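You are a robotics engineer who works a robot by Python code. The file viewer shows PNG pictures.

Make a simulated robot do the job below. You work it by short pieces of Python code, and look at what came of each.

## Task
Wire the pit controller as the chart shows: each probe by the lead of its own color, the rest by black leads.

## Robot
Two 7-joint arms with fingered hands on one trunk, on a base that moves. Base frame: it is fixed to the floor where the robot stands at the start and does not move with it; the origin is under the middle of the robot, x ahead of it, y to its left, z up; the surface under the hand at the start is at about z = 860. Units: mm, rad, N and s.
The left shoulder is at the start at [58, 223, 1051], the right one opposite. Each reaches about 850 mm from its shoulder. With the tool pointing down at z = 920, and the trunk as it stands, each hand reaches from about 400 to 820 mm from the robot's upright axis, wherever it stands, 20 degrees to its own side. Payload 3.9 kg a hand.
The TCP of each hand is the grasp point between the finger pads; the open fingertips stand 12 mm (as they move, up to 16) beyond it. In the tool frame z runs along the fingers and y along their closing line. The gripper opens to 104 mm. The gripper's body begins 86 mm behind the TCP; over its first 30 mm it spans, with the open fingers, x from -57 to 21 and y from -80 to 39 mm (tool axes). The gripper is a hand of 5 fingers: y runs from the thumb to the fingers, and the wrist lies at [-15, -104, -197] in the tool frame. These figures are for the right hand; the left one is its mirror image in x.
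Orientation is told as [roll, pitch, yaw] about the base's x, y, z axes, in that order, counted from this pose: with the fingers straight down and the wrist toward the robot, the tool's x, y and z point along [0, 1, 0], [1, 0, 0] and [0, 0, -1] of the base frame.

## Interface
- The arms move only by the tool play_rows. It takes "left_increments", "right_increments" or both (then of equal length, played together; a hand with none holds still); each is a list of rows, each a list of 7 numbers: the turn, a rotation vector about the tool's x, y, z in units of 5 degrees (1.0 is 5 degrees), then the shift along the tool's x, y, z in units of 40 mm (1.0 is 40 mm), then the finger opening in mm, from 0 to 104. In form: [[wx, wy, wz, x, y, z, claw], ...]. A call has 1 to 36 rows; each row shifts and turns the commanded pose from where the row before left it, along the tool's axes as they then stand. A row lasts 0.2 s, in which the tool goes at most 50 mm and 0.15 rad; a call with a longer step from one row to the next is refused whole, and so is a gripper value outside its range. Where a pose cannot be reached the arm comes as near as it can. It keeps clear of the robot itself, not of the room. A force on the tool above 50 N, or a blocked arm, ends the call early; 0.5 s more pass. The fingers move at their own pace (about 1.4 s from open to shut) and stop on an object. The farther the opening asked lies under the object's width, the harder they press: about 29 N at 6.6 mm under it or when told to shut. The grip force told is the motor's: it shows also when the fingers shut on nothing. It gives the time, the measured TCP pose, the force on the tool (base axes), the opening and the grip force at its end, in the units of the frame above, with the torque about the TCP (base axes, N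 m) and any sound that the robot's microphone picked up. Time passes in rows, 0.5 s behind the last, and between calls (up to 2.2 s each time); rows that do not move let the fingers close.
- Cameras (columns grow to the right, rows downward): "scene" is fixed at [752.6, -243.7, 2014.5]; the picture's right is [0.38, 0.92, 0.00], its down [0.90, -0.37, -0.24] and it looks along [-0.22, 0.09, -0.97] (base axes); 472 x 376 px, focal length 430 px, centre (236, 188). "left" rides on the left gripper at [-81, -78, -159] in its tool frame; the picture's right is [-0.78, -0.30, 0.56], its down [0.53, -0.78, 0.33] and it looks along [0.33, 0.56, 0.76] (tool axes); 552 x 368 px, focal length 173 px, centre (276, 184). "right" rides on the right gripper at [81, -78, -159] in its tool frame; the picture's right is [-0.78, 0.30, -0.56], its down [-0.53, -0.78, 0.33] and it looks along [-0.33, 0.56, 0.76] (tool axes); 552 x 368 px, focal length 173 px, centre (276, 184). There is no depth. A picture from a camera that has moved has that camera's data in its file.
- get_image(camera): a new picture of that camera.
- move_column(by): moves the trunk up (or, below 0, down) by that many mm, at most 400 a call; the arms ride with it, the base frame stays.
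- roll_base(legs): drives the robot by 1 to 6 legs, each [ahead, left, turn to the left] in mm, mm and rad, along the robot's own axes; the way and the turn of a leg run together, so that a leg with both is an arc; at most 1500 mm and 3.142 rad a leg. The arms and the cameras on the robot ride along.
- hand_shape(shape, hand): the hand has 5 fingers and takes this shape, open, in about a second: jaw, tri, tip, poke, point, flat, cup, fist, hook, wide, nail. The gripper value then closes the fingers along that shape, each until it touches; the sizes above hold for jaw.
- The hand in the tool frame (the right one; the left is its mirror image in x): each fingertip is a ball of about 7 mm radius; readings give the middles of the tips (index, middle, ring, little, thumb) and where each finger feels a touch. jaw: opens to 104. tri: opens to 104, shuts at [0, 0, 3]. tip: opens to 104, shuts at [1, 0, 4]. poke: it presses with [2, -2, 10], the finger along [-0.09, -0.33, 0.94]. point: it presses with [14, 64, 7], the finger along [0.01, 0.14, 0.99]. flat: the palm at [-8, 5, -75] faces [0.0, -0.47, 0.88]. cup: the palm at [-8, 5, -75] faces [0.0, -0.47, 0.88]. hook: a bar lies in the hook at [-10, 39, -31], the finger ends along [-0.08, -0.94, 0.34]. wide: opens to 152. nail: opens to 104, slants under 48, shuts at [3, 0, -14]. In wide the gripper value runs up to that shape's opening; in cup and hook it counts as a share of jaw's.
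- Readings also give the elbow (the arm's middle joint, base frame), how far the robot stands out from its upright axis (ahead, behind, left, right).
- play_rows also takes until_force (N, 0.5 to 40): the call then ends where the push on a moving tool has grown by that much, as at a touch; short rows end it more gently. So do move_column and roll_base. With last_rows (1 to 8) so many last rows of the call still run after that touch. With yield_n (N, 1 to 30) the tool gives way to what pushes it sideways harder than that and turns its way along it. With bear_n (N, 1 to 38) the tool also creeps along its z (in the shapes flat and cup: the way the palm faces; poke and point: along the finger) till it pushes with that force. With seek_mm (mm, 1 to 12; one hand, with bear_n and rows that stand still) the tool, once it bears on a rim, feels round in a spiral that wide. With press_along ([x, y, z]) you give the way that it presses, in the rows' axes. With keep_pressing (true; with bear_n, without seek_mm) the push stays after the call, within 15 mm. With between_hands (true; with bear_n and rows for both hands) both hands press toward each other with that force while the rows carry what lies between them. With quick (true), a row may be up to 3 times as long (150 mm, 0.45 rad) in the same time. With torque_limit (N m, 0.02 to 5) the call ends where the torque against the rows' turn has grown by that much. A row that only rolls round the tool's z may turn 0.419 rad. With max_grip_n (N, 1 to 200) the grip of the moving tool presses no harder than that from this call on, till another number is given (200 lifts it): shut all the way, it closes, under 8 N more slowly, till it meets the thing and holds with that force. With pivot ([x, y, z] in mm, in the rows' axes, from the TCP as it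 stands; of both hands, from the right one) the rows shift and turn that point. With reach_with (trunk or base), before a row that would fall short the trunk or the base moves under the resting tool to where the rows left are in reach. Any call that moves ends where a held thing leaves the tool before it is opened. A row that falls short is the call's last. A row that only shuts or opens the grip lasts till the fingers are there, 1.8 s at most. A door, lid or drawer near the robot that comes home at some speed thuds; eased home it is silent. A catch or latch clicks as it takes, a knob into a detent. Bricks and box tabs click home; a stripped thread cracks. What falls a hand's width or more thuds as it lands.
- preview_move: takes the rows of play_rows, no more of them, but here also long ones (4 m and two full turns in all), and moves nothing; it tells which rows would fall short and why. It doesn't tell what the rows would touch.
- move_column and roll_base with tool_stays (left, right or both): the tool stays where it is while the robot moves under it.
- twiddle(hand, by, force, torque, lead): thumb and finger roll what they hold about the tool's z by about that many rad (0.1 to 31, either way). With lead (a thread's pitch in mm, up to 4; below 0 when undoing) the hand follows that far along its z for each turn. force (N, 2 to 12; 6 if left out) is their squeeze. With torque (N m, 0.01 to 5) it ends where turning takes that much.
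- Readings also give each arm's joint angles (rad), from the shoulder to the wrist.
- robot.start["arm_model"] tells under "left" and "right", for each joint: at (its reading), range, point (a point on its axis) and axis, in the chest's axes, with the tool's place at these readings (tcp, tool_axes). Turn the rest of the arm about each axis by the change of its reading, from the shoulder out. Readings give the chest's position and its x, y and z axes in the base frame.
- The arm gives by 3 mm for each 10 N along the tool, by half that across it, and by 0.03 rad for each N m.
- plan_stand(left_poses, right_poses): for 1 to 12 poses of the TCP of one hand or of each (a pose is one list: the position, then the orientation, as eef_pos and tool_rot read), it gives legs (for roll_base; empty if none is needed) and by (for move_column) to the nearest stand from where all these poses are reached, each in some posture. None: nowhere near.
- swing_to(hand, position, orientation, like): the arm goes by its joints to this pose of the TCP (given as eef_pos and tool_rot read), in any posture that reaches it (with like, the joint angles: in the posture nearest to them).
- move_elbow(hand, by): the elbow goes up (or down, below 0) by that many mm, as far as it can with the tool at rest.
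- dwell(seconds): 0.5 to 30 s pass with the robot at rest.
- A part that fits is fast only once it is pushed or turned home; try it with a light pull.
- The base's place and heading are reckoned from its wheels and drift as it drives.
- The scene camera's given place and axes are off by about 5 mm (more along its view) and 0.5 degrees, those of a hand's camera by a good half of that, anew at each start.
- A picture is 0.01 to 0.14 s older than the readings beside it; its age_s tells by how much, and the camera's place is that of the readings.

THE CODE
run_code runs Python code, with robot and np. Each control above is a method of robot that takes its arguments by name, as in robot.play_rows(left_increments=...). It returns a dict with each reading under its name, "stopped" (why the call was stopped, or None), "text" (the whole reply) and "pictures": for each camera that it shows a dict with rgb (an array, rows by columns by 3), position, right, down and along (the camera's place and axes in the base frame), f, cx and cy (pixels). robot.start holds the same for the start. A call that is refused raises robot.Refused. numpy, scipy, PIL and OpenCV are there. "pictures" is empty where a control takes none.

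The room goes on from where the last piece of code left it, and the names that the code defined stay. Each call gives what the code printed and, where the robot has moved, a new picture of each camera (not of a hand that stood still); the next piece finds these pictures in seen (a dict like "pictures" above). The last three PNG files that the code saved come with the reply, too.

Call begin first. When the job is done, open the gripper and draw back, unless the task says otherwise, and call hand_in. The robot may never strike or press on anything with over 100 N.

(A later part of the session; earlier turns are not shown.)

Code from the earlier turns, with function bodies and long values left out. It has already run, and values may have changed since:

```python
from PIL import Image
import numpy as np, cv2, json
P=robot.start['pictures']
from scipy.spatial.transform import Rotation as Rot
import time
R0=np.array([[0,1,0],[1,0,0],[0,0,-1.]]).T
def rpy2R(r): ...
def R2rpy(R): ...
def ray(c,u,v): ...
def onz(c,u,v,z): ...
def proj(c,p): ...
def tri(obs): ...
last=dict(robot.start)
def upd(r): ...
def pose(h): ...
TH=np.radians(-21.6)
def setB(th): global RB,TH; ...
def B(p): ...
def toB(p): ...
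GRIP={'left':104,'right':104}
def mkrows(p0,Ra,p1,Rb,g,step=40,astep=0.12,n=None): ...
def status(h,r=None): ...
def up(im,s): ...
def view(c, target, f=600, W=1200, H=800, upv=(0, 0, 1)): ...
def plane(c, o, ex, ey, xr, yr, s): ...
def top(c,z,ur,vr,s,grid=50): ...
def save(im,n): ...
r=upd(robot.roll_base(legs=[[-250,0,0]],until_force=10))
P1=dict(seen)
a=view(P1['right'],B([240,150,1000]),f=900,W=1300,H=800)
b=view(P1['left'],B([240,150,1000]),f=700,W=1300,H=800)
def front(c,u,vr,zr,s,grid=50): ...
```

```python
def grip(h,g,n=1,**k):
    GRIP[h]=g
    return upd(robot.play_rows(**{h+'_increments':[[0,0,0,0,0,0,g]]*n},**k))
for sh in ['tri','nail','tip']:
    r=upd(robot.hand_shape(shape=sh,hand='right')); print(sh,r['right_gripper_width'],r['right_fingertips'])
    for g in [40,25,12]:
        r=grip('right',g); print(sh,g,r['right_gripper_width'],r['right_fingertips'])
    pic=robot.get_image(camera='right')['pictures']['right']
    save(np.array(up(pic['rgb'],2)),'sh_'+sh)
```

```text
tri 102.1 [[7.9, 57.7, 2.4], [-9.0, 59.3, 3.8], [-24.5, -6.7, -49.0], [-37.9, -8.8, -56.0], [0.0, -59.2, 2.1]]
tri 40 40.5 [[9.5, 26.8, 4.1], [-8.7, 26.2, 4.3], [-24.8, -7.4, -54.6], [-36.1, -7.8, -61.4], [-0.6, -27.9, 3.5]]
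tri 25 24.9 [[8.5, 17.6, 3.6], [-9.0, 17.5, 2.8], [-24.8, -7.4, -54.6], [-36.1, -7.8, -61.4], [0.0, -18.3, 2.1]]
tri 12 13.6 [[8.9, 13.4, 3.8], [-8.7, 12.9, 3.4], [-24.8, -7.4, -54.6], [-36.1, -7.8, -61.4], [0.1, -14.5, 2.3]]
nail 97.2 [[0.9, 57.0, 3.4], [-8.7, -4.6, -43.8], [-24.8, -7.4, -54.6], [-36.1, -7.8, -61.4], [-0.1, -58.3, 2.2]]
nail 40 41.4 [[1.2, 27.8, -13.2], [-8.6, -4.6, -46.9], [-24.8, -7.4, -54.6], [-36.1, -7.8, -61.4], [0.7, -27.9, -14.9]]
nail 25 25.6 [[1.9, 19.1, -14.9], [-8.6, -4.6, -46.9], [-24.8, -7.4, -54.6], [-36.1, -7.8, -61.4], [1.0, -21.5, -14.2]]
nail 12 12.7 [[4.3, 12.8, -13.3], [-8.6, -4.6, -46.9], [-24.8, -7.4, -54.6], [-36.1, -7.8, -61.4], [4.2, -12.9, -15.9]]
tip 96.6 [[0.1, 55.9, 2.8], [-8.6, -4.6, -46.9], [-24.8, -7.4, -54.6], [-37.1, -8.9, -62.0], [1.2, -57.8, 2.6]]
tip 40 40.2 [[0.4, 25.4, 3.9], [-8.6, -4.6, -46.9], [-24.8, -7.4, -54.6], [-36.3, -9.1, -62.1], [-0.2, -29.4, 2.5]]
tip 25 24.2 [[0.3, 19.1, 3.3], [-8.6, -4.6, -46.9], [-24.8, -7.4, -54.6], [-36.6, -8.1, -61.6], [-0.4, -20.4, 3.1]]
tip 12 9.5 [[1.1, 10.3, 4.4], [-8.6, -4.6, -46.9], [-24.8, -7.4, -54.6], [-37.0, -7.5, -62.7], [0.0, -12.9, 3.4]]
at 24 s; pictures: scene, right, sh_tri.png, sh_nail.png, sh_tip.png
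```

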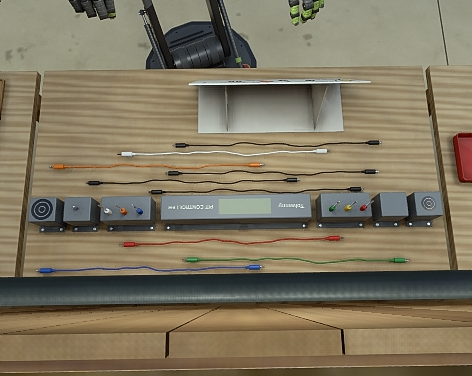

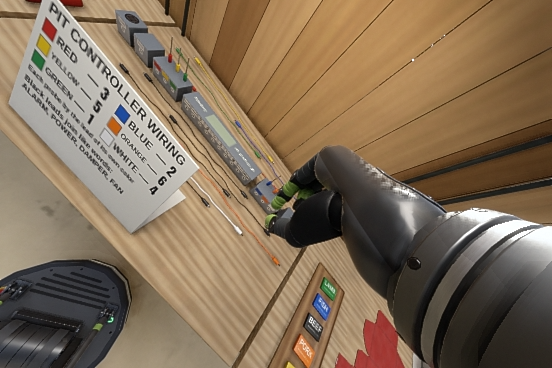

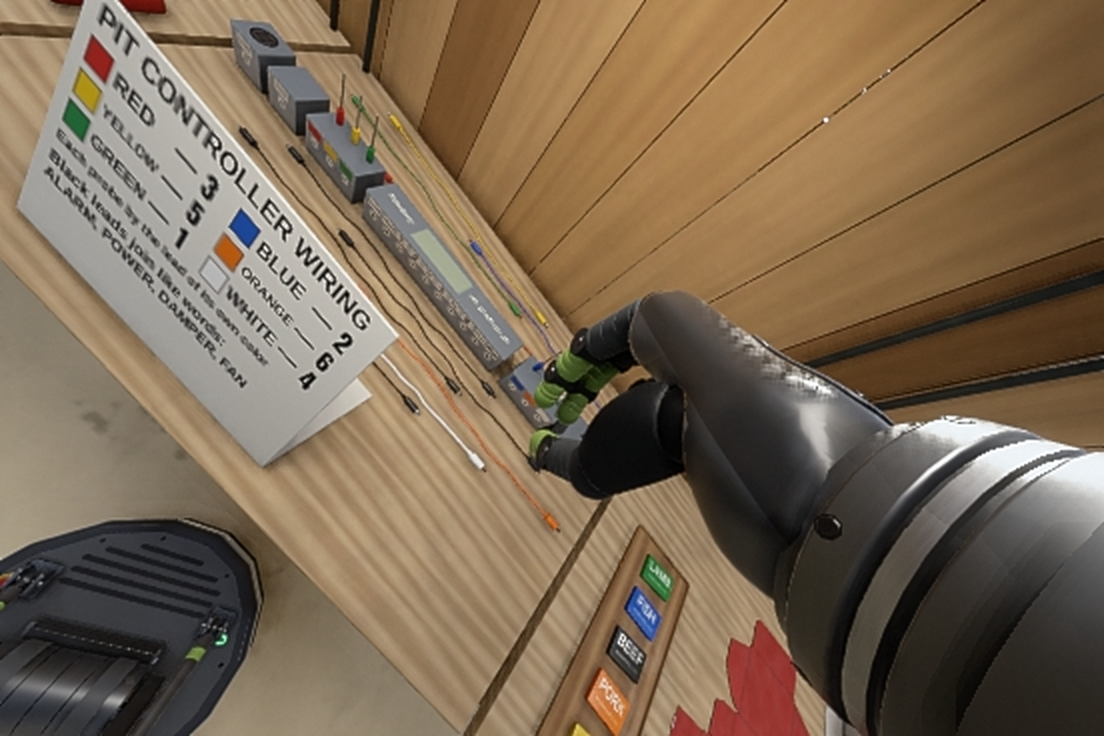

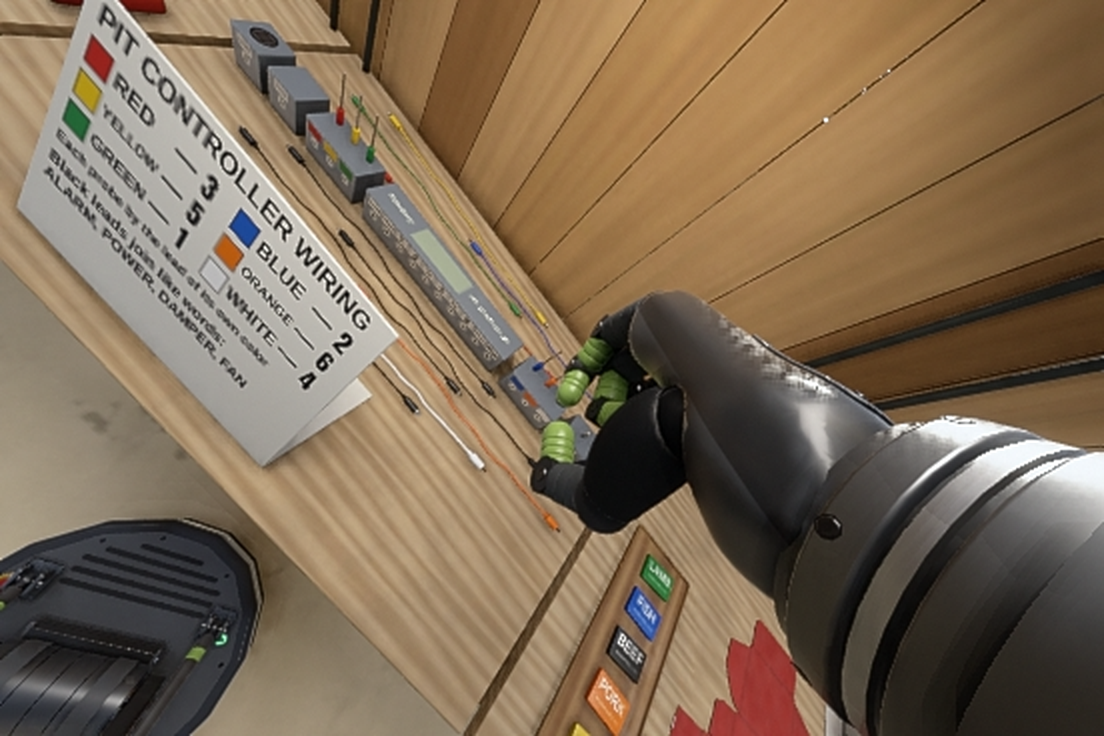

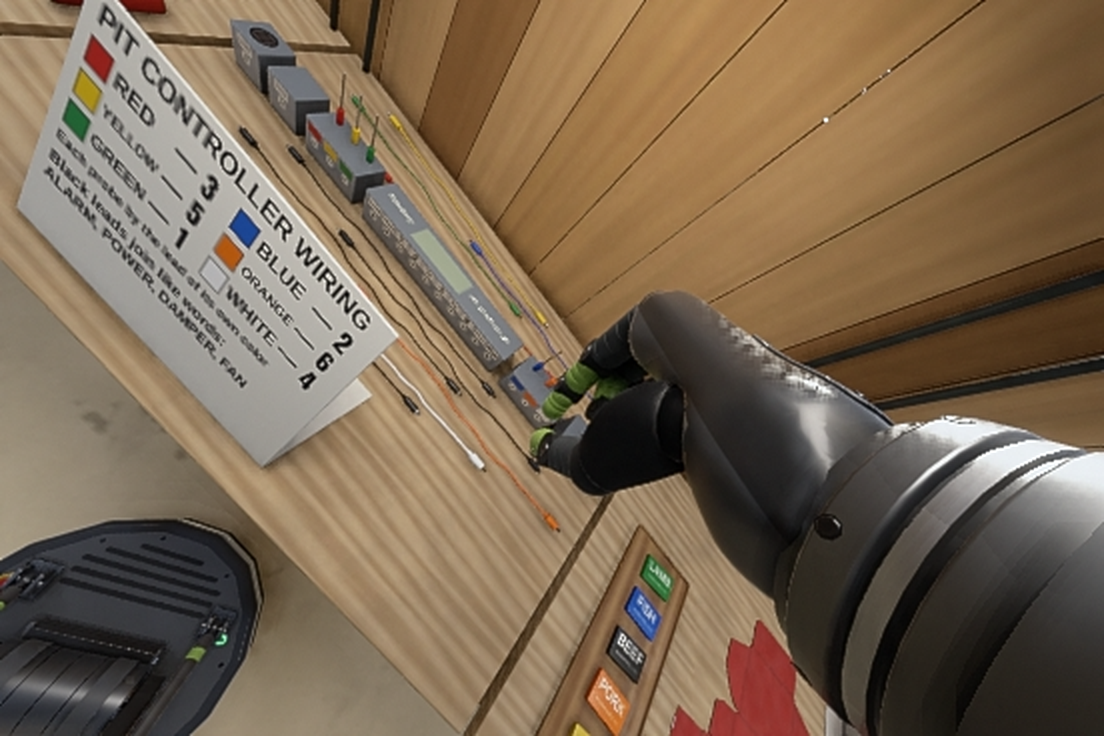

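```python
AM=robot.start['arm_model']
def rodr(a,t):
    K=np.array([[0,-a[2],a[1]],[a[2],0,-a[0]],[-a[1],a[0],0]]); return np.eye(3)+np.sin(t)*K+(1-np.cos(t))*K@K
MD={h:dict(at=np.array(AM[h]['at']),rng=np.array(AM[h]['range']),pt=np.array(AM[h]['point']),ax=np.array(AM[h]['axis'])/np.linalg.norm(AM[h]['axis'],axis=1)[:,None],tcp=np.array(AM[h]['tcp']),R=Rot.from_matrix(np.array(AM[h]['tool_axes']).T).as_matrix()) for h in ['left','right']}
def chest(): return np.array(last['chest position'],float),Rot.from_matrix(np.array(last['chest axes']).T).as_matrix()
def fk(h,q,ch=None):
    m=MD[h]; t,R=chest() if ch is None else ch
    pts=[];axs=[]
    for i in range(7):
        p=R@m['pt'][i]+t; a=R@m['ax'][i]; pts.append(p);axs.append(a)
        Ri=rodr(a,q[i]-m['at'][i]); R=Ri@R; t=Ri@(t-p)+p
    return R@m['tcp']+t,R@m['R'],np.array(pts),np.array(axs)
def jac(p,pts,axs): return np.vstack([np.cross(axs,p-pts).T/300,axs.T])
def rv(R): return cv2.Rodrigues(R)[0].ravel()
def ik(h,p,R,q0,ch=None,it=60):
    q=np.array(q0,float); rng=MD[h]['rng']
    for _ in range(it):
        pp,RR,pts,axs=fk(h,q,ch); e=np.r_[(p-pp)/300,rv(R@RR.T)]
        if np.linalg.norm(e)<1e-3: return q,True
        J=jac(pp,pts,axs); free=np.ones(7,bool)
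        for k in range(3):
            Jf=J*free; dq=Jf.T@np.linalg.solve(Jf@Jf.T+1e-3*np.eye(6),e)
            bad=((q<=rng[:,0]+1e-6)&(dq<0))|((q>=rng[:,1]-1e-6)&(dq>0))
            if not bad.any(): break
            free&=~bad
        dq*=min(1,0.4/max(1e-9,np.abs(dq).max())); q=np.clip(q+dq,rng[:,0],rng[:,1])
    return q,False
def Q(h): return np.array(last[h+'_joint angles'])
for h in ['left','right']:
    p,R,pts,axs=fk(h,Q(h)); print(p-pose(h)[0],np.degrees(rv(R@pose(h)[1].T)),pts[3],last[h+'_elbow'])
    p,R,pts,axs=fk(h,np.zeros(7),(np.zeros(3),np.eye(3))); print(pts,axs,p,R)
```

```text
[-1.86  2.26  2.14] [-0.05 -0.1  -0.04] [  73.95  272.81 1293.35] [75.9, 272.3, 1294.8]
[[  37.9   154.7     0.2 ]
 [  37.9   224.2     0.15]
 [  38.1   224.05  -98.2 ]
 [  58.52  223.8  -327.42]
 [  38.68  223.7  -424.29]
 [  39.01  223.52 -629.89]
 [  39.05  223.46 -684.85]] [[-0. -1.  0.]
 [ 1. -0.  0.]
 [-0.  0.  1.]
 [-0. -1.  0.]
 [-0.  0.  1.]
 [-0. -1.  0.]
 [-0.  0.  1.]] [   4.06  208.27 -850.23] [[ 0.   0.8 -0.6]
 [ 1.  -0.  -0. ]
 [-0.  -0.6 -0.8]]
[-2.39  1.79  2.11] [ 0.   -0.18 -0.01] [ -27.06 -456.49 1295.25] [-27.5, -456.2, 1294.9]
[[  37.9  -152.4     0.5 ]
 [  37.96 -221.9     0.63]
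 [  38.1  -221.98  -97.69]
 [  58.54 -222.31 -326.99]
 [  38.77 -222.33 -423.81]
 [  39.18 -222.56 -629.42]
 [  39.25 -222.54 -684.39]] [[-0. -1.  0.]
 [-1.  0. -0.]
 [ 0. -0. -1.]
 [-0. -1.  0.]
 [ 0. -0. -1.]
 [-0. -1.  0.]
 [ 0. -0. -1.]] [   4.27 -207.64 -849.91] [[-0.   0.8 -0.6]
 [ 1.  -0.  -0. ]
 [-0.  -0.6 -0.8]]
at 24 s; pictures: none, as the robot has not moved
```

```python
def Rz(d): return Rot.from_euler('z',np.radians(d)).as_matrix()
def Ry(d): return Rot.from_euler('y',np.radians(d)).as_matrix()
def Rx(d): return Rot.from_euler('x',np.radians(d)).as_matrix()
def mv(h,p=None,R=None,g=None,step=40,astep=0.12,n=None,prev=False,**k):
    p0,Ra=pose(h)
    if g is None: g=GRIP[h]
    rows=mkrows(p0,Ra,p0 if p is None else p,Ra if R is None else R,g,step,astep,n)
    if prev: return robot.preview_move(**{h+'_increments':rows})['text']
    GRIP[h]=g
    return upd(robot.play_rows(**{h+'_increments':rows},**k))
upd(robot.hand_shape(shape='tri',hand='right')); upd(robot.hand_shape(shape='tri',hand='left'))
grip('right',14); grip('left',14)
print(mv('left',[270,30,1300],Rz(-90)@R0,prev=True))
print(mv('right',[170,-180,1330],R0,prev=True))
```

```text
every row is in reach
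left fingertips at the last pose, as now bent (base frame): [[262.0, 18.0, 1295.0], [279.0, 17.0, 1295.0], [295.0, 38.0, 1355.0], [307.0, 39.0, 1361.0], [270.0, 46.0, 1296.0]]
every row is in reach
right fingertips at the last pose, as now bent (base frame): [[183.0, -171.0, 1326.0], [183.0, -189.0, 1326.0], [162.0, -205.0, 1385.0], [161.0, -216.0, 1392.0], [154.0, -180.0, 1327.0]]
at 30 s; pictures: scene, right, left
```

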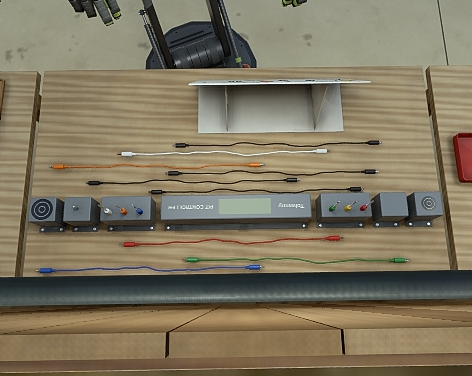

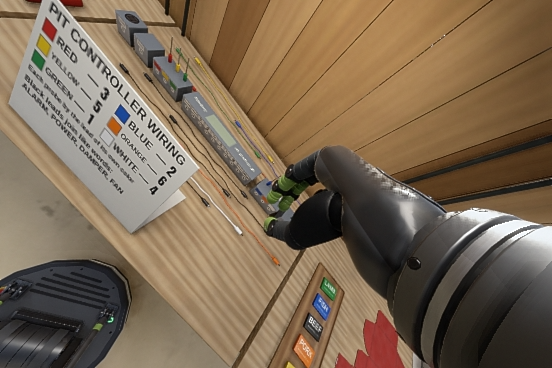

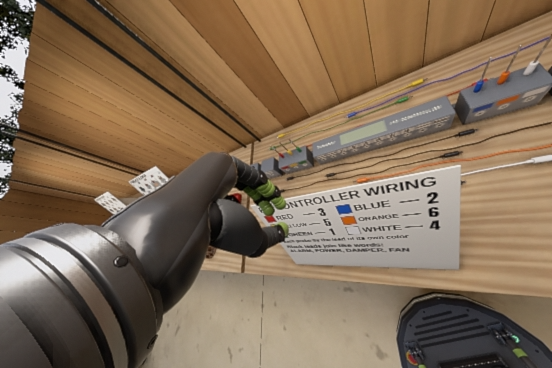

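```python
def show(h):
    status(h); print('  q',Q(h),'elbowB',toB(last[h+'_elbow']),'base',last[h+'_eef_pos'],last[h+'_tool_rot'])
mv('left',[270,30,1300],Rz(-90)@R0); show('left')
mv('right',[190,-180,1350],R0); show('right')
def pic(c): return robot.get_image(camera=c)['pictures'][c]
def gridimg(im,xr,yr,s,g=20):
    im=im.copy()
    for x in range(int(np.ceil(xr[0]/g))*g,int(xr[1])+1,g):
        X=int((x-xr[0])*s); cv2.putText(im,str(x),(X-10,12),0,0.4,(255,255,0),1)
        for y in range(int(np.ceil(yr[0]/g))*g,int(yr[1])+1,g):
            Y=int((y-yr[0])*s); cv2.circle(im,(X,Y),1,(255,255,0),-1)
    for y in range(int(np.ceil(yr[0]/g))*g,int(yr[1])+1,g):
        cv2.putText(im,str(y),(2,int((y-yr[0])*s)+4),0,0.4,(255,255,0),1)
    return im
c=pic('left'); p,R=pose('right')
save(gridimg(plane(c,p+R[:,0]*10,R[:,1],R[:,2],(-200,100),(-280,30),3),(-200,100),(-280,30),3),'a')
```

```text
left t=33.5 B [ 241.03  126.3  1298.9 ] rpyB [ -0.06   0.11 -68.47] F [-1.08  0.   -0.4 ] w 12.2 gf 0.0 stop: None
  q [ 1.94  0.13 -0.95  0.68  1.81 -1.83 -0.75] elbowB [ -24.98  253.51 1311.1 ] base [270.6, 28.7, 1298.9] [-0.001, 0.002, -1.572]
right t=34.8 B [ 241.23  -96.69 1349.4 ] rpyB [-0.06 -0.06 21.54] F [0.67 0.48 0.3 ] w 14.1 gf 0.0 stop: None
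  q [ 2.27  0.65 -1.31  1.55 -1.56  1.85 -2.24] elbowB [ 127.34 -387.64 1366.1 ] base [188.7, -178.7, 1349.4] [-0.001, -0.001, -0.001]
at 35 s; pictures: scene, right, left, a.png
```

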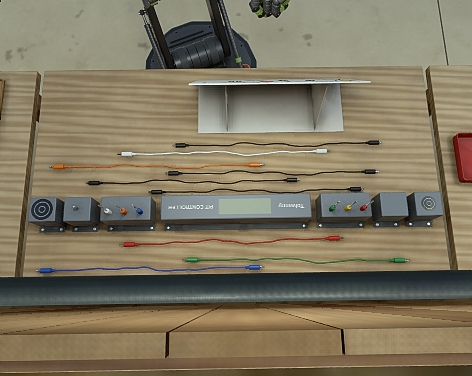

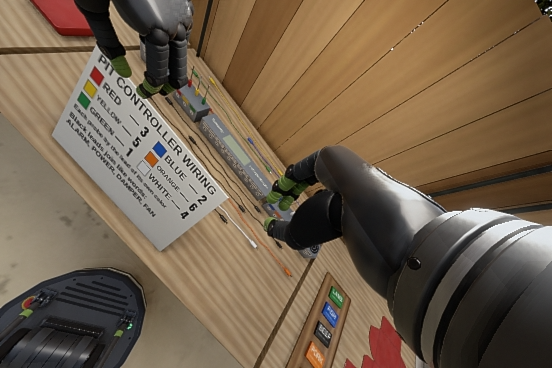

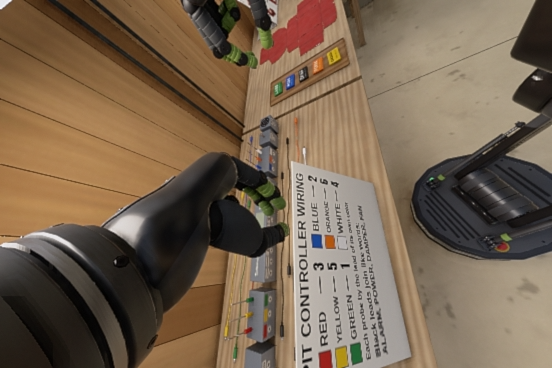

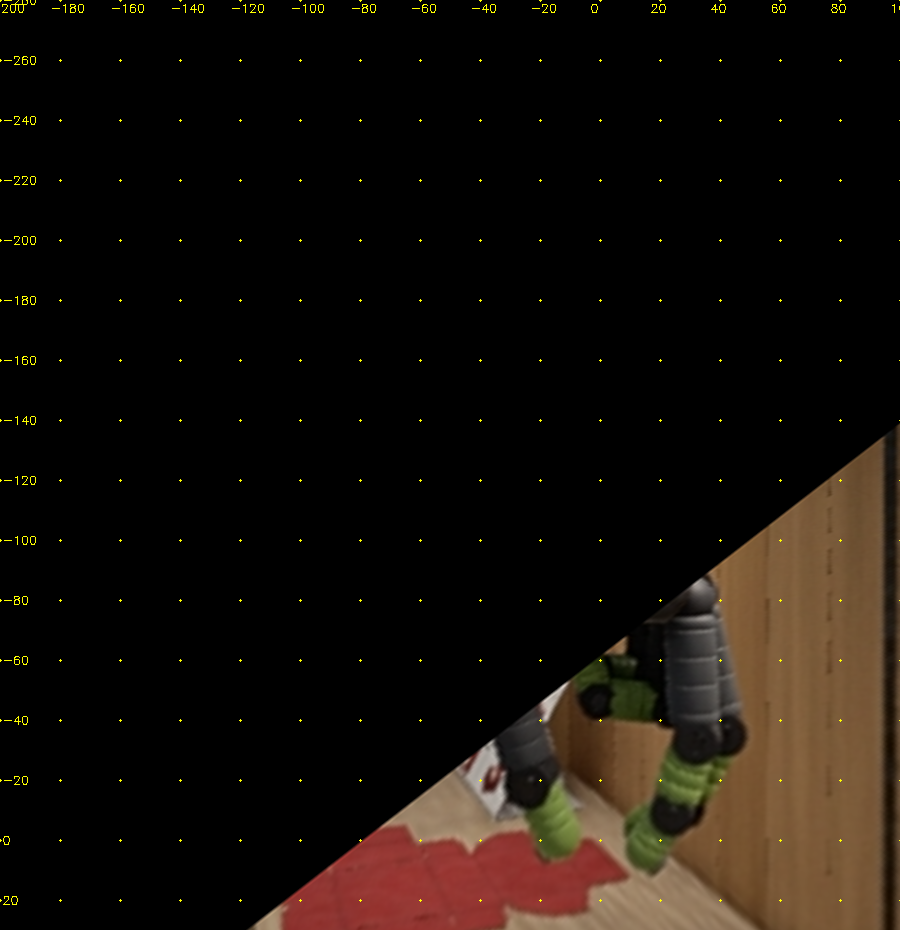

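```python
mv('left',[250,30,1340],Rx(-35)@Rz(-90)@R0); show('left')
c=pic('left'); p,R=pose('right')
save(gridimg(plane(c,p+R[:,0]*0,R[:,1],R[:,2],(-240,100),(-300,30),3),(-240,100),(-300,30),3),'a')
print((np.array(c['position'])-p)@R)
```

```text
left t=37.1 B [ 220.72  120.84 1339.9 ] rpyB [ -0.23 -34.89 -68.18] F [0.28 0.11 0.1 ] w 12.2 gf 0.2 stop: None
  q [ 1.65  0.36 -0.64  1.11  2.02 -1.47 -0.6 ] elbowB [ -47.42  329.48 1223.6 ] base [249.7, 31.1, 1339.9] [-0.004, -0.609, -1.567]
[365.21 -20.49 -73.99]
at 37 s; pictures: scene, left, a.png
```

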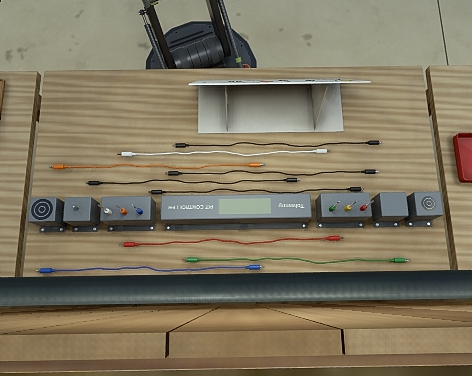

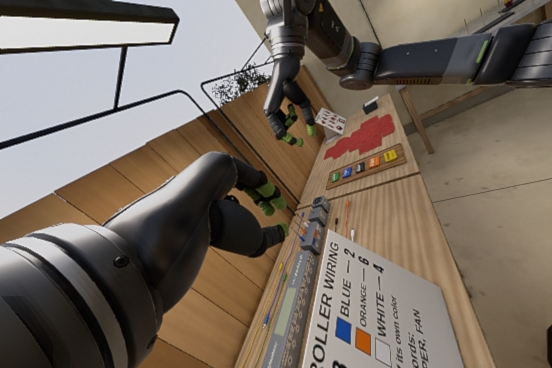

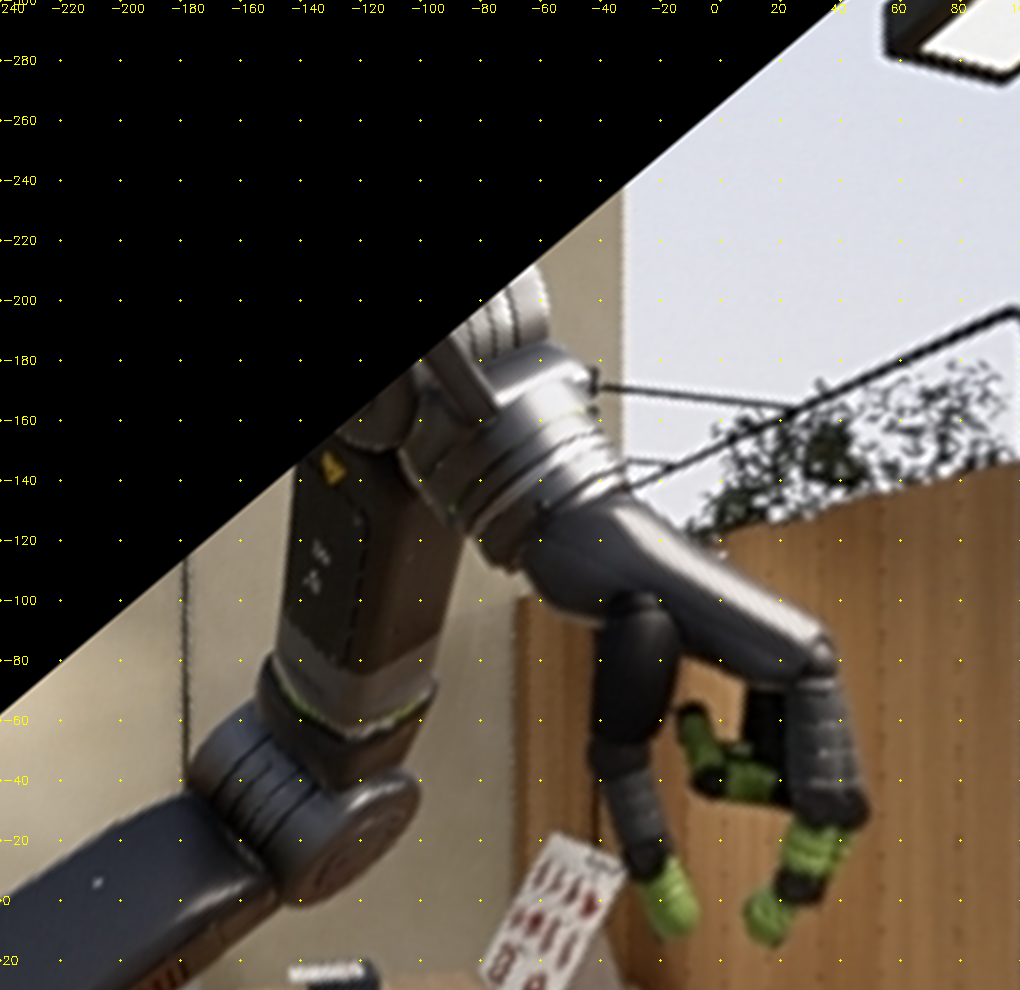

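```python
def follow(h,q,p1,R1,ch=None,step=15,astep=0.06):
    p0,Ra,_,_=fk(h,q,ch); w=rv(Ra.T@R1); d=p1-p0
    n=max(1,int(np.linalg.norm(d)/step)+1,int(np.linalg.norm(w)/astep)+1); out=[];okall=True
    for i in range(1,n+1):
        q,ok=ik(h,p0+d*i/n,Ra@Rot.from_rotvec(w*i/n).as_matrix(),q,ch); out.append(q); okall&=ok
    return np.array(out),okall
print(follow('right',np.array([2.014, 0.838, -0.984, 1.674, -1.696, 1.991, -2.381]),np.array([187,-177,1351.]),R0)[0][-1],Q('right'))
print(follow('left',np.array([1.883, 0.206, -0.881, 1.297, 1.011, -2.011, 0.836]),np.array([269,31,1301.]),Rz(-90)@R0)[0][-1],'[ 1.94  0.13 -0.95  0.68  1.81 -1.83 -0.75]')
print(follow('left',np.array([ 1.94,0.13,-0.95,0.68,1.81,-1.83,-0.75]),np.array([248,33,1342.]),Rx(-35)@Rz(-90)@R0)[0][-1],Q('left'))
print(chest())
# probe heights
c=P['right']
for nm,o in dict(red=[(P['right'],269/3,20/3),(P['left'],802/3,566/3)],yel=[(P['right'],316/3,76/3),(P['left'],845/3,557/3)],grn=[(P['right'],363/3,133/3),(P['left'],891/3,546/3)]).items():
    p,e=tri(o); print(nm,toB(p),e)
for nm,o in dict(red=[(P['right'],269/3,20/3),(P1['right'],172,34.5)],chartTR=[(P1['right'],197.5,167),(P1['left'],461,166.5)],chartBR=[(P1['right'],131,234),(P1['left'],460,270)],chartBL=[(P1['right'],6,104),(pic('left'),0,0)][:1]*2).items():
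    try:
        p,e=tri(o); print(nm,toB(p),e)
    except Exception as e: pass
```

```text
[ 2.1   0.59 -1.04  1.54 -1.72  2.01 -2.26] [ 2.27  0.65 -1.31  1.55 -1.56  1.85 -2.24]
[ 1.89  0.05 -0.67  0.65  1.54 -1.93 -0.76] [ 1.94  0.13 -0.95  0.68  1.81 -1.83 -0.75]
[ 1.66  0.35 -0.65  1.1   2.03 -1.47 -0.61] [ 1.65  0.36 -0.64  1.11  2.02 -1.47 -0.6 ]
(array([-273.3,   -1.1, 1191.2]), array([[ 1.  ,  0.  ,  0.03],
       [-0.  ,  1.  , -0.  ],
       [-0.03,  0.  ,  1.  ]]))
red [ 566.03  371.2  1041.66] [2.2804624696968396, 2.280462469696702]
yel [ 564.19  330.19 1044.67] [3.0510653566572743, 3.0510653566571664]
grn [ 565.36  293.83 1042.61] [3.3181892287044916, 3.318189228704428]
red [ 564.85  363.14 1050.1 ] [1.407945437925791, 1.4079454379258993]
chartTR [ 310.38  -49.1  1139.11] [2.936222697799272, 2.936222697799137]
chartBR [166.32 -52.51 879.03] [3.767488555874684, 3.7674885558746403]
chartBL [ 161.43  -64.33 1393.16] [3.744027579483727e-14, 3.744027579483727e-14]
at 37 s; pictures: none, as the robot has not moved
```

```python
# hand spheres (right hand, tool frame): x,y,z,r
HS=[(9,27,-5,9),(-9,27,-5,9),(9,40,-30,12),(-9,42,-30,12),(9,34,-55,12),(-9,36,-55,12),(9,32,-80,13),(-12,32,-80,13),(-30,30,-80,13),(-45,25,-85,13),
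    (-27,22,-43,12),(-27,0,-43,11),(-44,20,-55,12),(-40,0,-52,11),(0,-28,-12,10),(2,-35,-40,13),(6,-30,-70,17),(6,-28,-92,17),
    (0,0,-97,22),(-35,0,-97,22),(-15,-40,-115,36),(-15,-68,-148,40),(-15,-104,-197,58),(35,-82,-170,14),(60,-88,-175,14),(88,-88,-172,26)]
HS=np.array(HS,float)
PROBES=[371,333,295,-192,-232,-272]
def sdbox(p,lo,hi):
    q=np.maximum(np.array(lo)-p,p-np.array(hi)); return np.linalg.norm(np.maximum(q,0),axis=-1)+np.minimum(q.max(-1),0)
CH0=np.array([170,0,860.]); CHd=np.array([312-170,0,1138-860.]); CHL=np.linalg.norm(CHd); CHd/=CHL; CHn=np.array([CHd[2],0,-CHd[0]])
def envd(p):
    d={}
    d['table']=sdbox(p,[130,-1500,800],[800,1500,860])
    d['dev']=sdbox(p,[530,-480,800],[600,580,930])
    d['probe']=np.min([sdbox(p,[563,v-2,900],[567,v+2,1050]) for v in PROBES]+[sdbox(p,[560,-360,900],[570,-350,965])],0)
    q=np.stack([(p-CH0)@CHd,p[:,1],(p-CH0)@CHn],-1)
    d['chart']=sdbox(q,[0,-52,-3],[CHL,373,3])
    d['brace']=np.min([sdbox(p,[200,v-2,860],[300,v+2,1000]) for v in (35,285)]+[sdbox(p,[200,v-2,860],[325,v+2,900]) for v in (35,285)],0)
    d['wall']=790-p[:,0]
    d['pole']=np.min([sdbox(p,[765,v-10,860],[790,v+10,2000]) for v in (585,-465)],0)
    return d
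def spheres(h,q,ch=None):
    p,R,pts,axs=fk(h,q,ch); hs=HS.copy()
    if h=='left': hs[:,0]*=-1
    C=[p+hs[:,:3]@R.T]; r=[hs[:,3]]; nm=['hand']*(len(hs)-4)+['wrist','cam','cam','cam']
    t=np.linspace(0,1,9)[:,None]
    C.append((pts[5]*(1-t)+pts[3]*t)[1:]); r.append(np.r_[np.full(7,46.),62]); nm+=['fore']*7+['elbow']
    C.append((pts[3]*(1-t)+pts[1]*t)[1:]); r.append(np.full(8,55.)); nm+=['upper']*8
    return np.vstack(C),np.concatenate(r),nm
OFF=np.zeros(3)  # bench-frame = toB(base)+OFF
def clear(h,q,ch=None,skipfing=True,bench=False):
    C,r,nm=spheres(h,q,ch); Cb=C if bench else toB(C)+OFF
    best=(1e9,'','')
    for k,d in envd(Cb).items():
        d=d-r
        if skipfing:
            if k=='table': d=d[20:]; n2=nm[20:]
            elif k=='dev': d=d[18:]; n2=nm[18:]
            else: n2=nm
        else: n2=nm
        i=int(np.argmin(d))
        if d[i]<best[0]: best=(round(float(d[i]),1),k,n2[i])
    return best
def chB(u0,v0,hd,z):
    x=np.interp(z,[1057,1190,1280],[22.4,-17.5,-26]); pt=np.interp(z,[1057,1190,1230],[9.7,1.7,0])
    return np.array([u0,v0,0])+Rz(hd)@np.array([x,0,z]),Rz(hd)@Ry(pt)
def margin(h,q): rng=MD[h]['rng']; return float(np.min(np.minimum(q-rng[:,0],rng[:,1]-q)))
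rs=np.random.RandomState(0)
def sols(h,p,R,ch,n=25,flip=True):
    out=[]
    for i in range(n):
        q0=np.array([rs.uniform(.5,2.5),rs.uniform(0,1.6),rs.uniform(-2.2,0),rs.uniform(.5,1.8),rs.uniform(-2.6,0),rs.uniform(.5,1.8),rs.uniform(-2.5,2.5)])
        if not flip: q0[4]+=np.pi*.9; q0[5]*=-1
        q,ok=ik(h,np.array(p,float),R,q0,ch,it=40)
        if ok and (q[5]>0)==flip: out.append(q)
    return out
def armclear(h,q,ch):
    C,r,nm=spheres(h,q,ch); return min(float((d-r)[len(HS):].min()) for d in envd(C).values())
def best(h,p,R,ch,n=12):
    s=sols(h,p,R,ch,n)
    if not s: return None
    sc=[min(armclear(h,q,ch),300*margin(h,q)) for q in s]; q=s[int(np.argmax(sc))]
    return round(max(sc)),q,clear(h,q,ch,bench=True)
t0=time.time()
for nm,p,yaw in [('pickW',(390,-255,871),-180),('pickO',(425,110,871),-180),('ins33',(513,33,899),-90),('ins182',(513,182,899),-90),('ins-445',(513,-445,899),-90)]:
    for u0,z in [(-50,1275),(40,1275),(40,1190)]:
        for dv in [0,200,400]:
            print(nm,u0,z,dv,best('right',p,Rz(yaw)@R0,chB(u0,p[1]+dv,0,z)))
print(time.time()-t0)
```

```text
pickW -50 1275 0 (57, array([ 1.33, -0.17, -2.09,  0.54, -0.87,  1.65,  0.63]), (13.7, 'probe', 'wrist'))
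pickW -50 1275 200 (59, array([ 1.48,  0.32, -2.23,  1.  , -0.89,  1.52,  0.48]), (13.6, 'probe', 'wrist'))
pickW -50 1275 400 (63, array([ 1.29,  0.66, -1.8 ,  0.82, -1.36,  1.76,  0.14]), (13.6, 'probe', 'wrist'))
pickW 40 1275 0 (46, array([ 1.49,  0.01, -2.19,  1.2 , -0.8 ,  1.31,  0.9 ]), (13.7, 'probe', 'wrist'))
pickW 40 1275 200 (52, array([ 1.03,  0.63, -1.42,  1.5 , -1.5 ,  1.79,  0.88]), (13.6, 'probe', 'wrist'))
pickW 40 1275 400 (62, array([ 1.14,  0.97, -1.59,  1.36, -1.48,  1.75,  0.4 ]), (13.6, 'probe', 'wrist'))
pickW 40 1190 0 (46, array([ 1.8 ,  0.  , -2.28,  1.39, -0.56,  1.28,  0.9 ]), (13.5, 'probe', 'wrist'))
pickW 40 1190 200 (51, array([ 1.87,  0.52, -2.38,  1.67, -0.81,  1.33,  0.73]), (13.6, 'probe', 'wrist'))
pickW 40 1190 400 (61, array([ 1.7 ,  1.03, -2.1 ,  1.55, -1.21,  1.71,  0.44]), (13.6, 'probe', 'wrist'))
pickO -50 1275 0 None
pickO -50 1275 200 (4, array([ 1.41,  0.22, -2.19,  0.71, -0.9 ,  1.64,  0.36]), (3.5, 'chart', 'fore'))
pickO -50 1275 400 (-10, array([ 1.39,  0.37, -2.56,  0.41, -0.69,  1.69, -0.14]), (-10.0, 'chart', 'fore'))
pickO 40 1275 0 (44, array([ 1.43, -0.02, -2.12,  1.  , -0.84,  1.43,  0.83]), (43.7, 'chart', 'upper'))
pickO 40 1275 200 (25, array([ 1.4 ,  0.52, -1.99,  1.33, -1.13,  1.52,  0.71]), (24.5, 'chart', 'elbow'))
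pickO 40 1275 400 (33, array([ 1.52,  0.78, -2.25,  1.19, -1.1 ,  1.52,  0.25]), (33.1, 'chart', 'fore'))
pickO 40 1190 0 (22, array([ 1.36,  0.13, -1.6 ,  1.22, -1.2 ,  1.73,  1.12]), (21.8, 'chart', 'upper'))
pickO 40 1190 200 (0, array([ 1.93,  0.35, -2.56,  1.51, -0.6 ,  1.3 ,  0.53]), (49.8, 'dev', 'hand'))
pickO 40 1190 400 (-20, array([ 1.62,  0.95, -2.  ,  1.38, -1.23,  1.77,  0.38]), (-20.4, 'chart', 'fore'))
ins33 -50 1275 0 None
ins33 -50 1275 200 (39, array([ 1.59,  0.08, -2.41,  0.95, -1.48,  1.39, -0.7 ]), (39.3, 'chart', 'fore'))
ins33 -50 1275 400 (31, array([ 1.6 ,  0.48, -2.4 ,  1.02, -1.68,  1.24, -0.92]), (30.7, 'chart', 'fore'))
ins33 40 1275 0 (51, array([ 1.43, -0.21, -2.06,  0.93, -1.66,  1.72, -0.39]), (46.2, 'dev', 'hand'))
ins33 40 1275 200 (71, array([ 1.66,  0.26, -2.33,  1.46, -1.64,  1.45, -0.36]), (46.2, 'dev', 'hand'))
ins33 40 1275 400 (24, array([ 1.45,  0.84, -1.97,  1.51, -2.11,  1.54, -0.73]), (23.6, 'chart', 'fore'))
ins33 40 1190 0 (56, array([ 1.77, -0.22, -2.2 ,  1.13, -1.32,  1.67, -0.36]), (46.2, 'dev', 'hand'))
ins33 40 1190 200 (55, array([ 1.94,  0.27, -2.38,  1.61, -1.48,  1.47, -0.38]), (46.2, 'dev', 'hand'))
ins33 40 1190 400 (38, array([ 1.97,  0.78, -2.43,  1.67, -1.81,  1.44, -0.69]), (38.0, 'chart', 'fore'))
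ins182 -50 1275 0 None
ins182 -50 1275 200 (34, array([ 1.55,  0.12, -2.3 ,  0.95, -1.59,  1.45, -0.7 ]), (19.8, 'probe', 'cam'))
ins182 -50 1275 400 (18, array([ 1.53,  0.54, -2.2 ,  1.02, -1.84,  1.34, -0.93]), (17.7, 'chart', 'fore'))
ins182 40 1275 0 (41, array([ 1.45, -0.22, -2.09,  0.93, -1.62,  1.7 , -0.39]), (19.8, 'probe', 'cam'))
ins182 40 1275 200 (66, array([ 1.65,  0.26, -2.31,  1.46, -1.65,  1.46, -0.36]), (19.8, 'probe', 'cam'))
ins182 40 1275 400 (58, array([ 1.69,  0.72, -2.37,  1.51, -1.9 ,  1.34, -0.64]), (19.8, 'probe', 'cam'))
ins182 40 1190 0 (38, array([ 1.85, -0.28, -2.34,  1.13, -1.17,  1.58, -0.39]), (19.9, 'probe', 'cam'))
ins182 40 1190 200 (24, array([ 1.74,  0.41, -2.07,  1.62, -1.7 ,  1.72, -0.39]), (19.8, 'probe', 'cam'))
ins182 40 1190 400 (22, array([ 1.86,  0.85, -2.25,  1.67, -1.9 ,  1.54, -0.72]), (19.8, 'probe', 'cam'))
ins-445 -50 1275 0 None
ins-445 -50 1275 200 (96, array([ 1.35,  0.22, -1.8 ,  0.95, -2.05,  1.69, -0.76]), (46.3, 'dev', 'hand'))
ins-445 -50 1275 400 (94, array([ 1.36,  0.61, -1.81,  1.02, -2.11,  1.49, -1.  ]), (46.1, 'probe', 'wrist'))
ins-445 40 1275 0 (51, array([ 1.47, -0.23, -2.13,  0.93, -1.58,  1.68, -0.39]), (46.1, 'probe', 'wrist'))
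ins-445 40 1275 200 (74, array([ 1.39,  0.41, -1.88,  1.46, -1.98,  1.76, -0.44]), (46.1, 'probe', 'wrist'))
ins-445 40 1275 400 (96, array([ 1.46,  0.84, -1.98,  1.51, -2.1 ,  1.53, -0.73]), (46.1, 'probe', 'wrist'))
ins-445 40 1190 0 (57, array([ 1.65, -0.15, -1.99,  1.13, -1.54,  1.82, -0.34]), (46.1, 'probe', 'wrist'))
ins-445 40 1190 200 (95, array([ 1.83,  0.36, -2.21,  1.61, -1.61,  1.61, -0.38]), (46.1, 'probe', 'wrist'))
ins-445 40 1190 400 (90, array([ 1.63,  0.93, -1.92,  1.67, -2.05,  1.71, -0.79]), (46.1, 'probe', 'wrist'))
7.2109668254852295
at 37 s; pictures: none, as the robot has not moved
```

```python
R1=Rz(-55)@Rx(-25)@Rz(-90)@R0
print(mv('left',[150,250,1300],R1,prev=True))
qs,ok=follow('left',Q('left'),np.array([150,250,1300.]),R1); print(ok,qs[-1],min(clear('left',q) for q in qs))
R2=Rz(-25)@Rx(-25)@Rz(-90)@R0
qs,ok=follow('left',qs[-1],np.array([-50,400,1200.]),R2); print(ok,qs[-1],min(clear('left',q) for q in qs))
```

```text
left hand would fall short: row 6, 7, 8, 9 (row 6: joint 5, 6 at its end (1 is at the shoulder); short by 9.0 mm and 0.035 rad; no clear posture reaches the last pose from here; it does with the base 200.0 mm ahead and 0.0 to the left; it does with the tool turned by [-0.07, -0.489, 0.157] rad about the base axes; with reach_with the robot looks for a place from which the rows are in reach)
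left fingertips at the last pose, as now bent (base frame): [[135.0, 249.0, 1301.0], [144.0, 235.0, 1301.0], [189.0, 247.0, 1347.0], [199.0, 239.0, 1352.0], [161.0, 257.0, 1290.0]]
False [ 1.96  0.78 -1.45  1.23  2.86 -2.01 -1.39] (213.5, 'chart', 'hand')
False [ 2.97  1.62 -2.43  1.73  2.84 -2.01 -1.21] (290.3, 'chart', 'wrist')
at 37 s; pictures: scene
```

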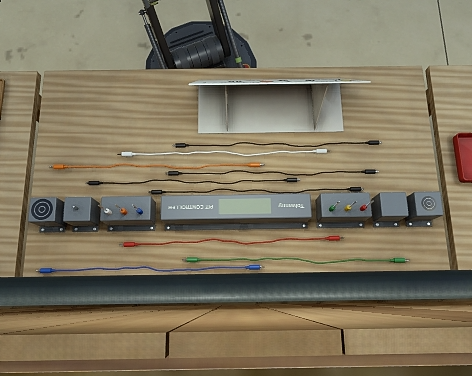

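```python
CAM={'right':dict(t=np.array([81,-78,-159.])),'left':dict(t=np.array([-81,-78,-159.]))}
for h in CAM:
    c=P[h]; p=np.array(robot.start[h+'_eef_pos']); R=rpy2R(robot.start[h+'_tool_rot'])
    CAM[h]['t']=R.T@(np.array(c['position'])-p); CAM[h]['R']=R.T@np.array([c['right'],c['down'],c['along']]).T
    print(h,CAM[h])
def camat(h,p,R):
    A=R@CAM[h]['R']; return dict(position=p+R@CAM[h]['t'],right=A[:,0],down=A[:,1],along=A[:,2],f=172.8,cx=276.,cy=184.)
tg=chest()[0]+[100,0,-150]
res=[]
for x,y,z,yaw,roll in [(x,y,z,yaw,roll) for x in (-50,50,150) for y in (250,400) for z in (1050,1150) for yaw in (-90,-110) for roll in (0,-25)]:
    R=Rz(yaw+90)@Rx(roll)@Rz(-90)@R0; p=np.array([x,y,z],float)
    qs,ok=follow('left',Q('left'),p,R,step=40,astep=.15)
    if ok: print(x,y,z,yaw,roll,proj(camat('left',p,R),tg),round(margin('left',qs[-1]),2),min(clear('left',q) for q in qs))
```

```text
right {'t': array([  81.44,  -76.48, -160.44]), 'R': array([[-0.78, -0.53, -0.33],
       [ 0.3 , -0.78,  0.55],
       [-0.56,  0.33,  0.76]])}
left {'t': array([ -80.71,  -76.7 , -158.41]), 'R': array([[-0.78,  0.54,  0.33],
       [-0.3 , -0.78,  0.56],
       [ 0.56,  0.33,  0.76]])}
-50 250 1050 -90 0 [292.57  54.26] 0.04 (208.2, 'chart', 'hand')
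-50 250 1050 -90 -25 [321.47 104.63] 0.18 (207.3, 'chart', 'hand')
-50 250 1050 -110 0 [249.57  86.4 ] 0.12 (207.7, 'chart', 'hand')
-50 250 1050 -110 -25 [284.95 129.35] 0.31 (206.8, 'chart', 'hand')
-50 250 1150 -90 0 [314.98  96.34] 0.18 (215.4, 'chart', 'hand')
-50 250 1150 -90 -25 [343.12 140.33] 0.24 (214.4, 'chart', 'hand')
-50 250 1150 -110 0 [277.36 117.98] 0.24 (214.9, 'chart', 'hand')
-50 250 1150 -110 -25 [307.71 158.46] 0.22 (213.9, 'chart', 'hand')
-50 400 1050 -90 0 [268.55  29.63] 0.32 (210.6, 'chart', 'hand')
-50 400 1050 -90 -25 [307.96  94.77] 0.0 (209.8, 'chart', 'hand')
-50 400 1050 -110 0 [222.97  75.24] 0.36 (210.2, 'chart', 'hand')
-50 400 1050 -110 -25 [268.62 126.27] 0.0 (209.4, 'chart', 'hand')
-50 400 1150 -90 0 [290.88  68.14] 0.26 (216.9, 'chart', 'hand')
-50 400 1150 -90 -25 [325.72 122.98] 0.0 (216.1, 'chart', 'hand')
-50 400 1150 -110 0 [249.55 102.61] 0.17 (216.5, 'chart', 'hand')
50 250 1050 -90 0 [345.86   2.55] 0.35 (193.3, 'chart', 'hand')
50 250 1050 -90 -25 [367.09  68.32] 0.44 (195.6, 'chart', 'hand')
50 250 1050 -110 0 [281.56  42.43] 0.29 (194.9, 'chart', 'hand')
50 250 1050 -110 -25 [315.21  99.7 ] 0.32 (196.8, 'chart', 'hand')
50 250 1150 -90 0 [358.46  60.41] 0.29 (210.8, 'chart', 'hand')
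50 250 1150 -90 -25 [385.08 111.65] 0.42 (209.6, 'chart', 'hand')
50 250 1150 -110 0 [304.18  83.23] 0.11 (210.1, 'chart', 'hand')
50 250 1150 -110 -25 [335.09 131.96] 0.22 (208.9, 'chart', 'hand')
50 400 1050 -90 0 [306.68 -11.97] 0.5 (203.6, 'chart', 'hand')
50 400 1050 -90 -25 [340.07  67.71] 0.27 (205.0, 'chart', 'hand')
50 400 1050 -110 0 [247.01  40.83] 0.14 (204.9, 'chart', 'hand')
50 400 1050 -110 -25 [291.37 103.87] 0.0 (203.9, 'chart', 'hand')
50 400 1150 -90 0 [323.88  37.09] 0.11 (213.0, 'chart', 'hand')
50 400 1150 -90 -25 [356.06 100.29] 0.21 (212.1, 'chart', 'hand')
50 400 1150 -110 0 [270.58  74.11] 0.0 (212.5, 'chart', 'hand')
50 400 1150 -110 -25 [308.6  128.51] 0.0 (211.6, 'chart', 'hand')
150 250 1050 -90 0 [414.61 -64.16] 0.39 (136.0, 'brace', 'hand')
150 250 1050 -90 -25 [423.01  23.82] 0.52 (142.7, 'brace', 'hand')
150 250 1050 -110 0 [316.02  -4.93] 0.17 (139.3, 'brace', 'hand')
150 250 1050 -110 -25 [345.91  69.61] 0.16 (140.0, 'brace', 'hand')
150 250 1150 -90 0 [411.41  16.66] 0.21 (190.3, 'chart', 'hand')
150 250 1150 -90 -25 [435.25  77.35] 0.4 (194.3, 'chart', 'hand')
150 250 1150 -110 0 [332.65  46.32] 0.01 (193.7, 'chart', 'hand')
150 250 1150 -110 -25 [362.83 105.11] 0.08 (196.2, 'chart', 'hand')
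150 400 1050 -90 0 [352.93 -62.43] 0.2 (183.5, 'chart', 'hand')
150 400 1050 -90 -25 [377.27  36.34] 0.16 (186.2, 'chart', 'hand')
150 400 1050 -110 0 [272.48   4.37] 0.0 (185.7, 'chart', 'hand')
150 400 1050 -110 -25 [314.37  81.22] 0.0 (187.3, 'chart', 'hand')
150 400 1150 -90 0 [362.52   0.72] 0.0 (206.1, 'chart', 'hand')
150 400 1150 -90 -25 [390.74  74.34] 0.03 (206.9, 'chart', 'hand')
150 400 1150 -110 0 [292.66  44.17] 0.0 (207.5, 'chart', 'hand')
at 37 s; pictures: none, as the robot has not moved
```

```python
R1=Rz(-5)@Rx(-25)@Rz(-90)@R0
print(mv('left',[-40,250,1130],R1,prev=True))
mv('left',[-40,250,1130],R1); show('left')
c=pic('left'); t,Rc=chest()
o=np.array([last['robot x, y, heading'][0],t[1]+110,0])
a=gridimg(plane(c,o,[1,0,0],[0,0,-1],(-300,300),(-1400,-650),1.2),(-300,300),(-1400,-650),1.2,50)
o[1]=t[1]
b=gridimg(plane(c,o,[1,0,0],[0,0,-1],(-300,300),(-1400,-650),1.2),(-300,300),(-1400,-650),1.2,50)
save(np.hstack([a,b]),'a'); print(c['position'],t); cA=c
```

```text
every row is in reach
left fingertips at the last pose, as now bent (base frame): [[-48.0, 237.0, 1130.0], [-31.0, 235.0, 1131.0], [-11.0, 278.0, 1176.0], [1.0, 280.0, 1181.0], [-38.0, 262.0, 1119.0]]
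left t=40.6 B [-129.08  220.89 1129.5 ] rpyB [  0.06 -25.1  -73.4 ] F [-0.2   0.78 -0.2 ] w 12.2 gf 0.0 stop: None
  q [ 0.17  1.07  0.53  2.23  2.45 -1.66 -0.66] elbowB [-366.57  405.1  1046.6 ] base [-38.7, 252.9, 1129.5] [0.001, -0.438, -1.658]
[-107.8  396.  1239.7] [-273.7   -1.7 1188.6]
at 41 s; pictures: scene, left, a.png
```

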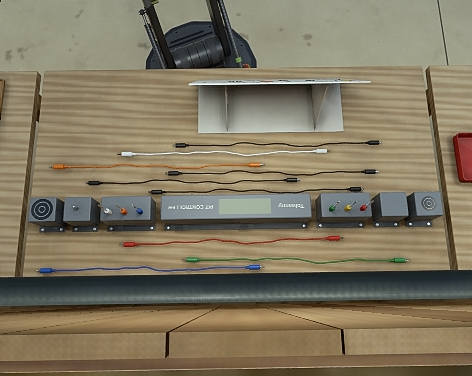

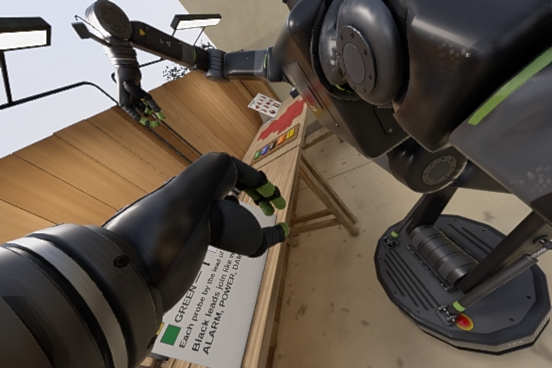

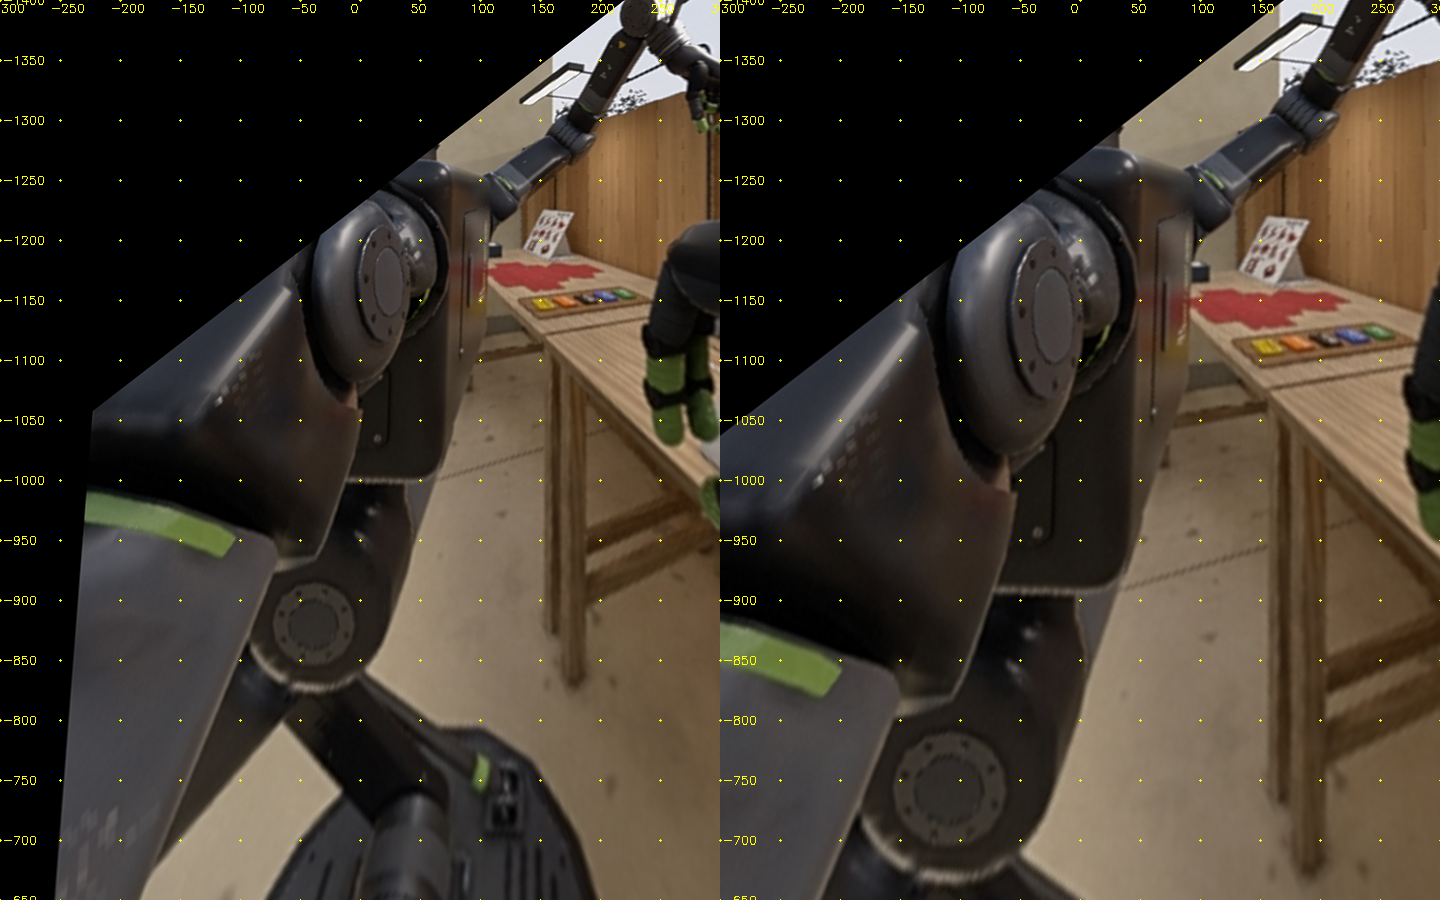

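```python
save(top(cA,0,(-700,700),(-900,500),0.7,100),'a')
o=np.array([last['robot x, y, heading'][0],last['robot x, y, heading'][1],0])
save(np.hstack([gridimg(plane(cA,o+[0,0,z],[0,-1,0],[-1,0,0],(-400,400),(-500,500),0.9),(-400,400),(-500,500),0.9,50) for z in (60,170)]),'b')
```

```text
at 41 s; pictures: a.png, b.png
```

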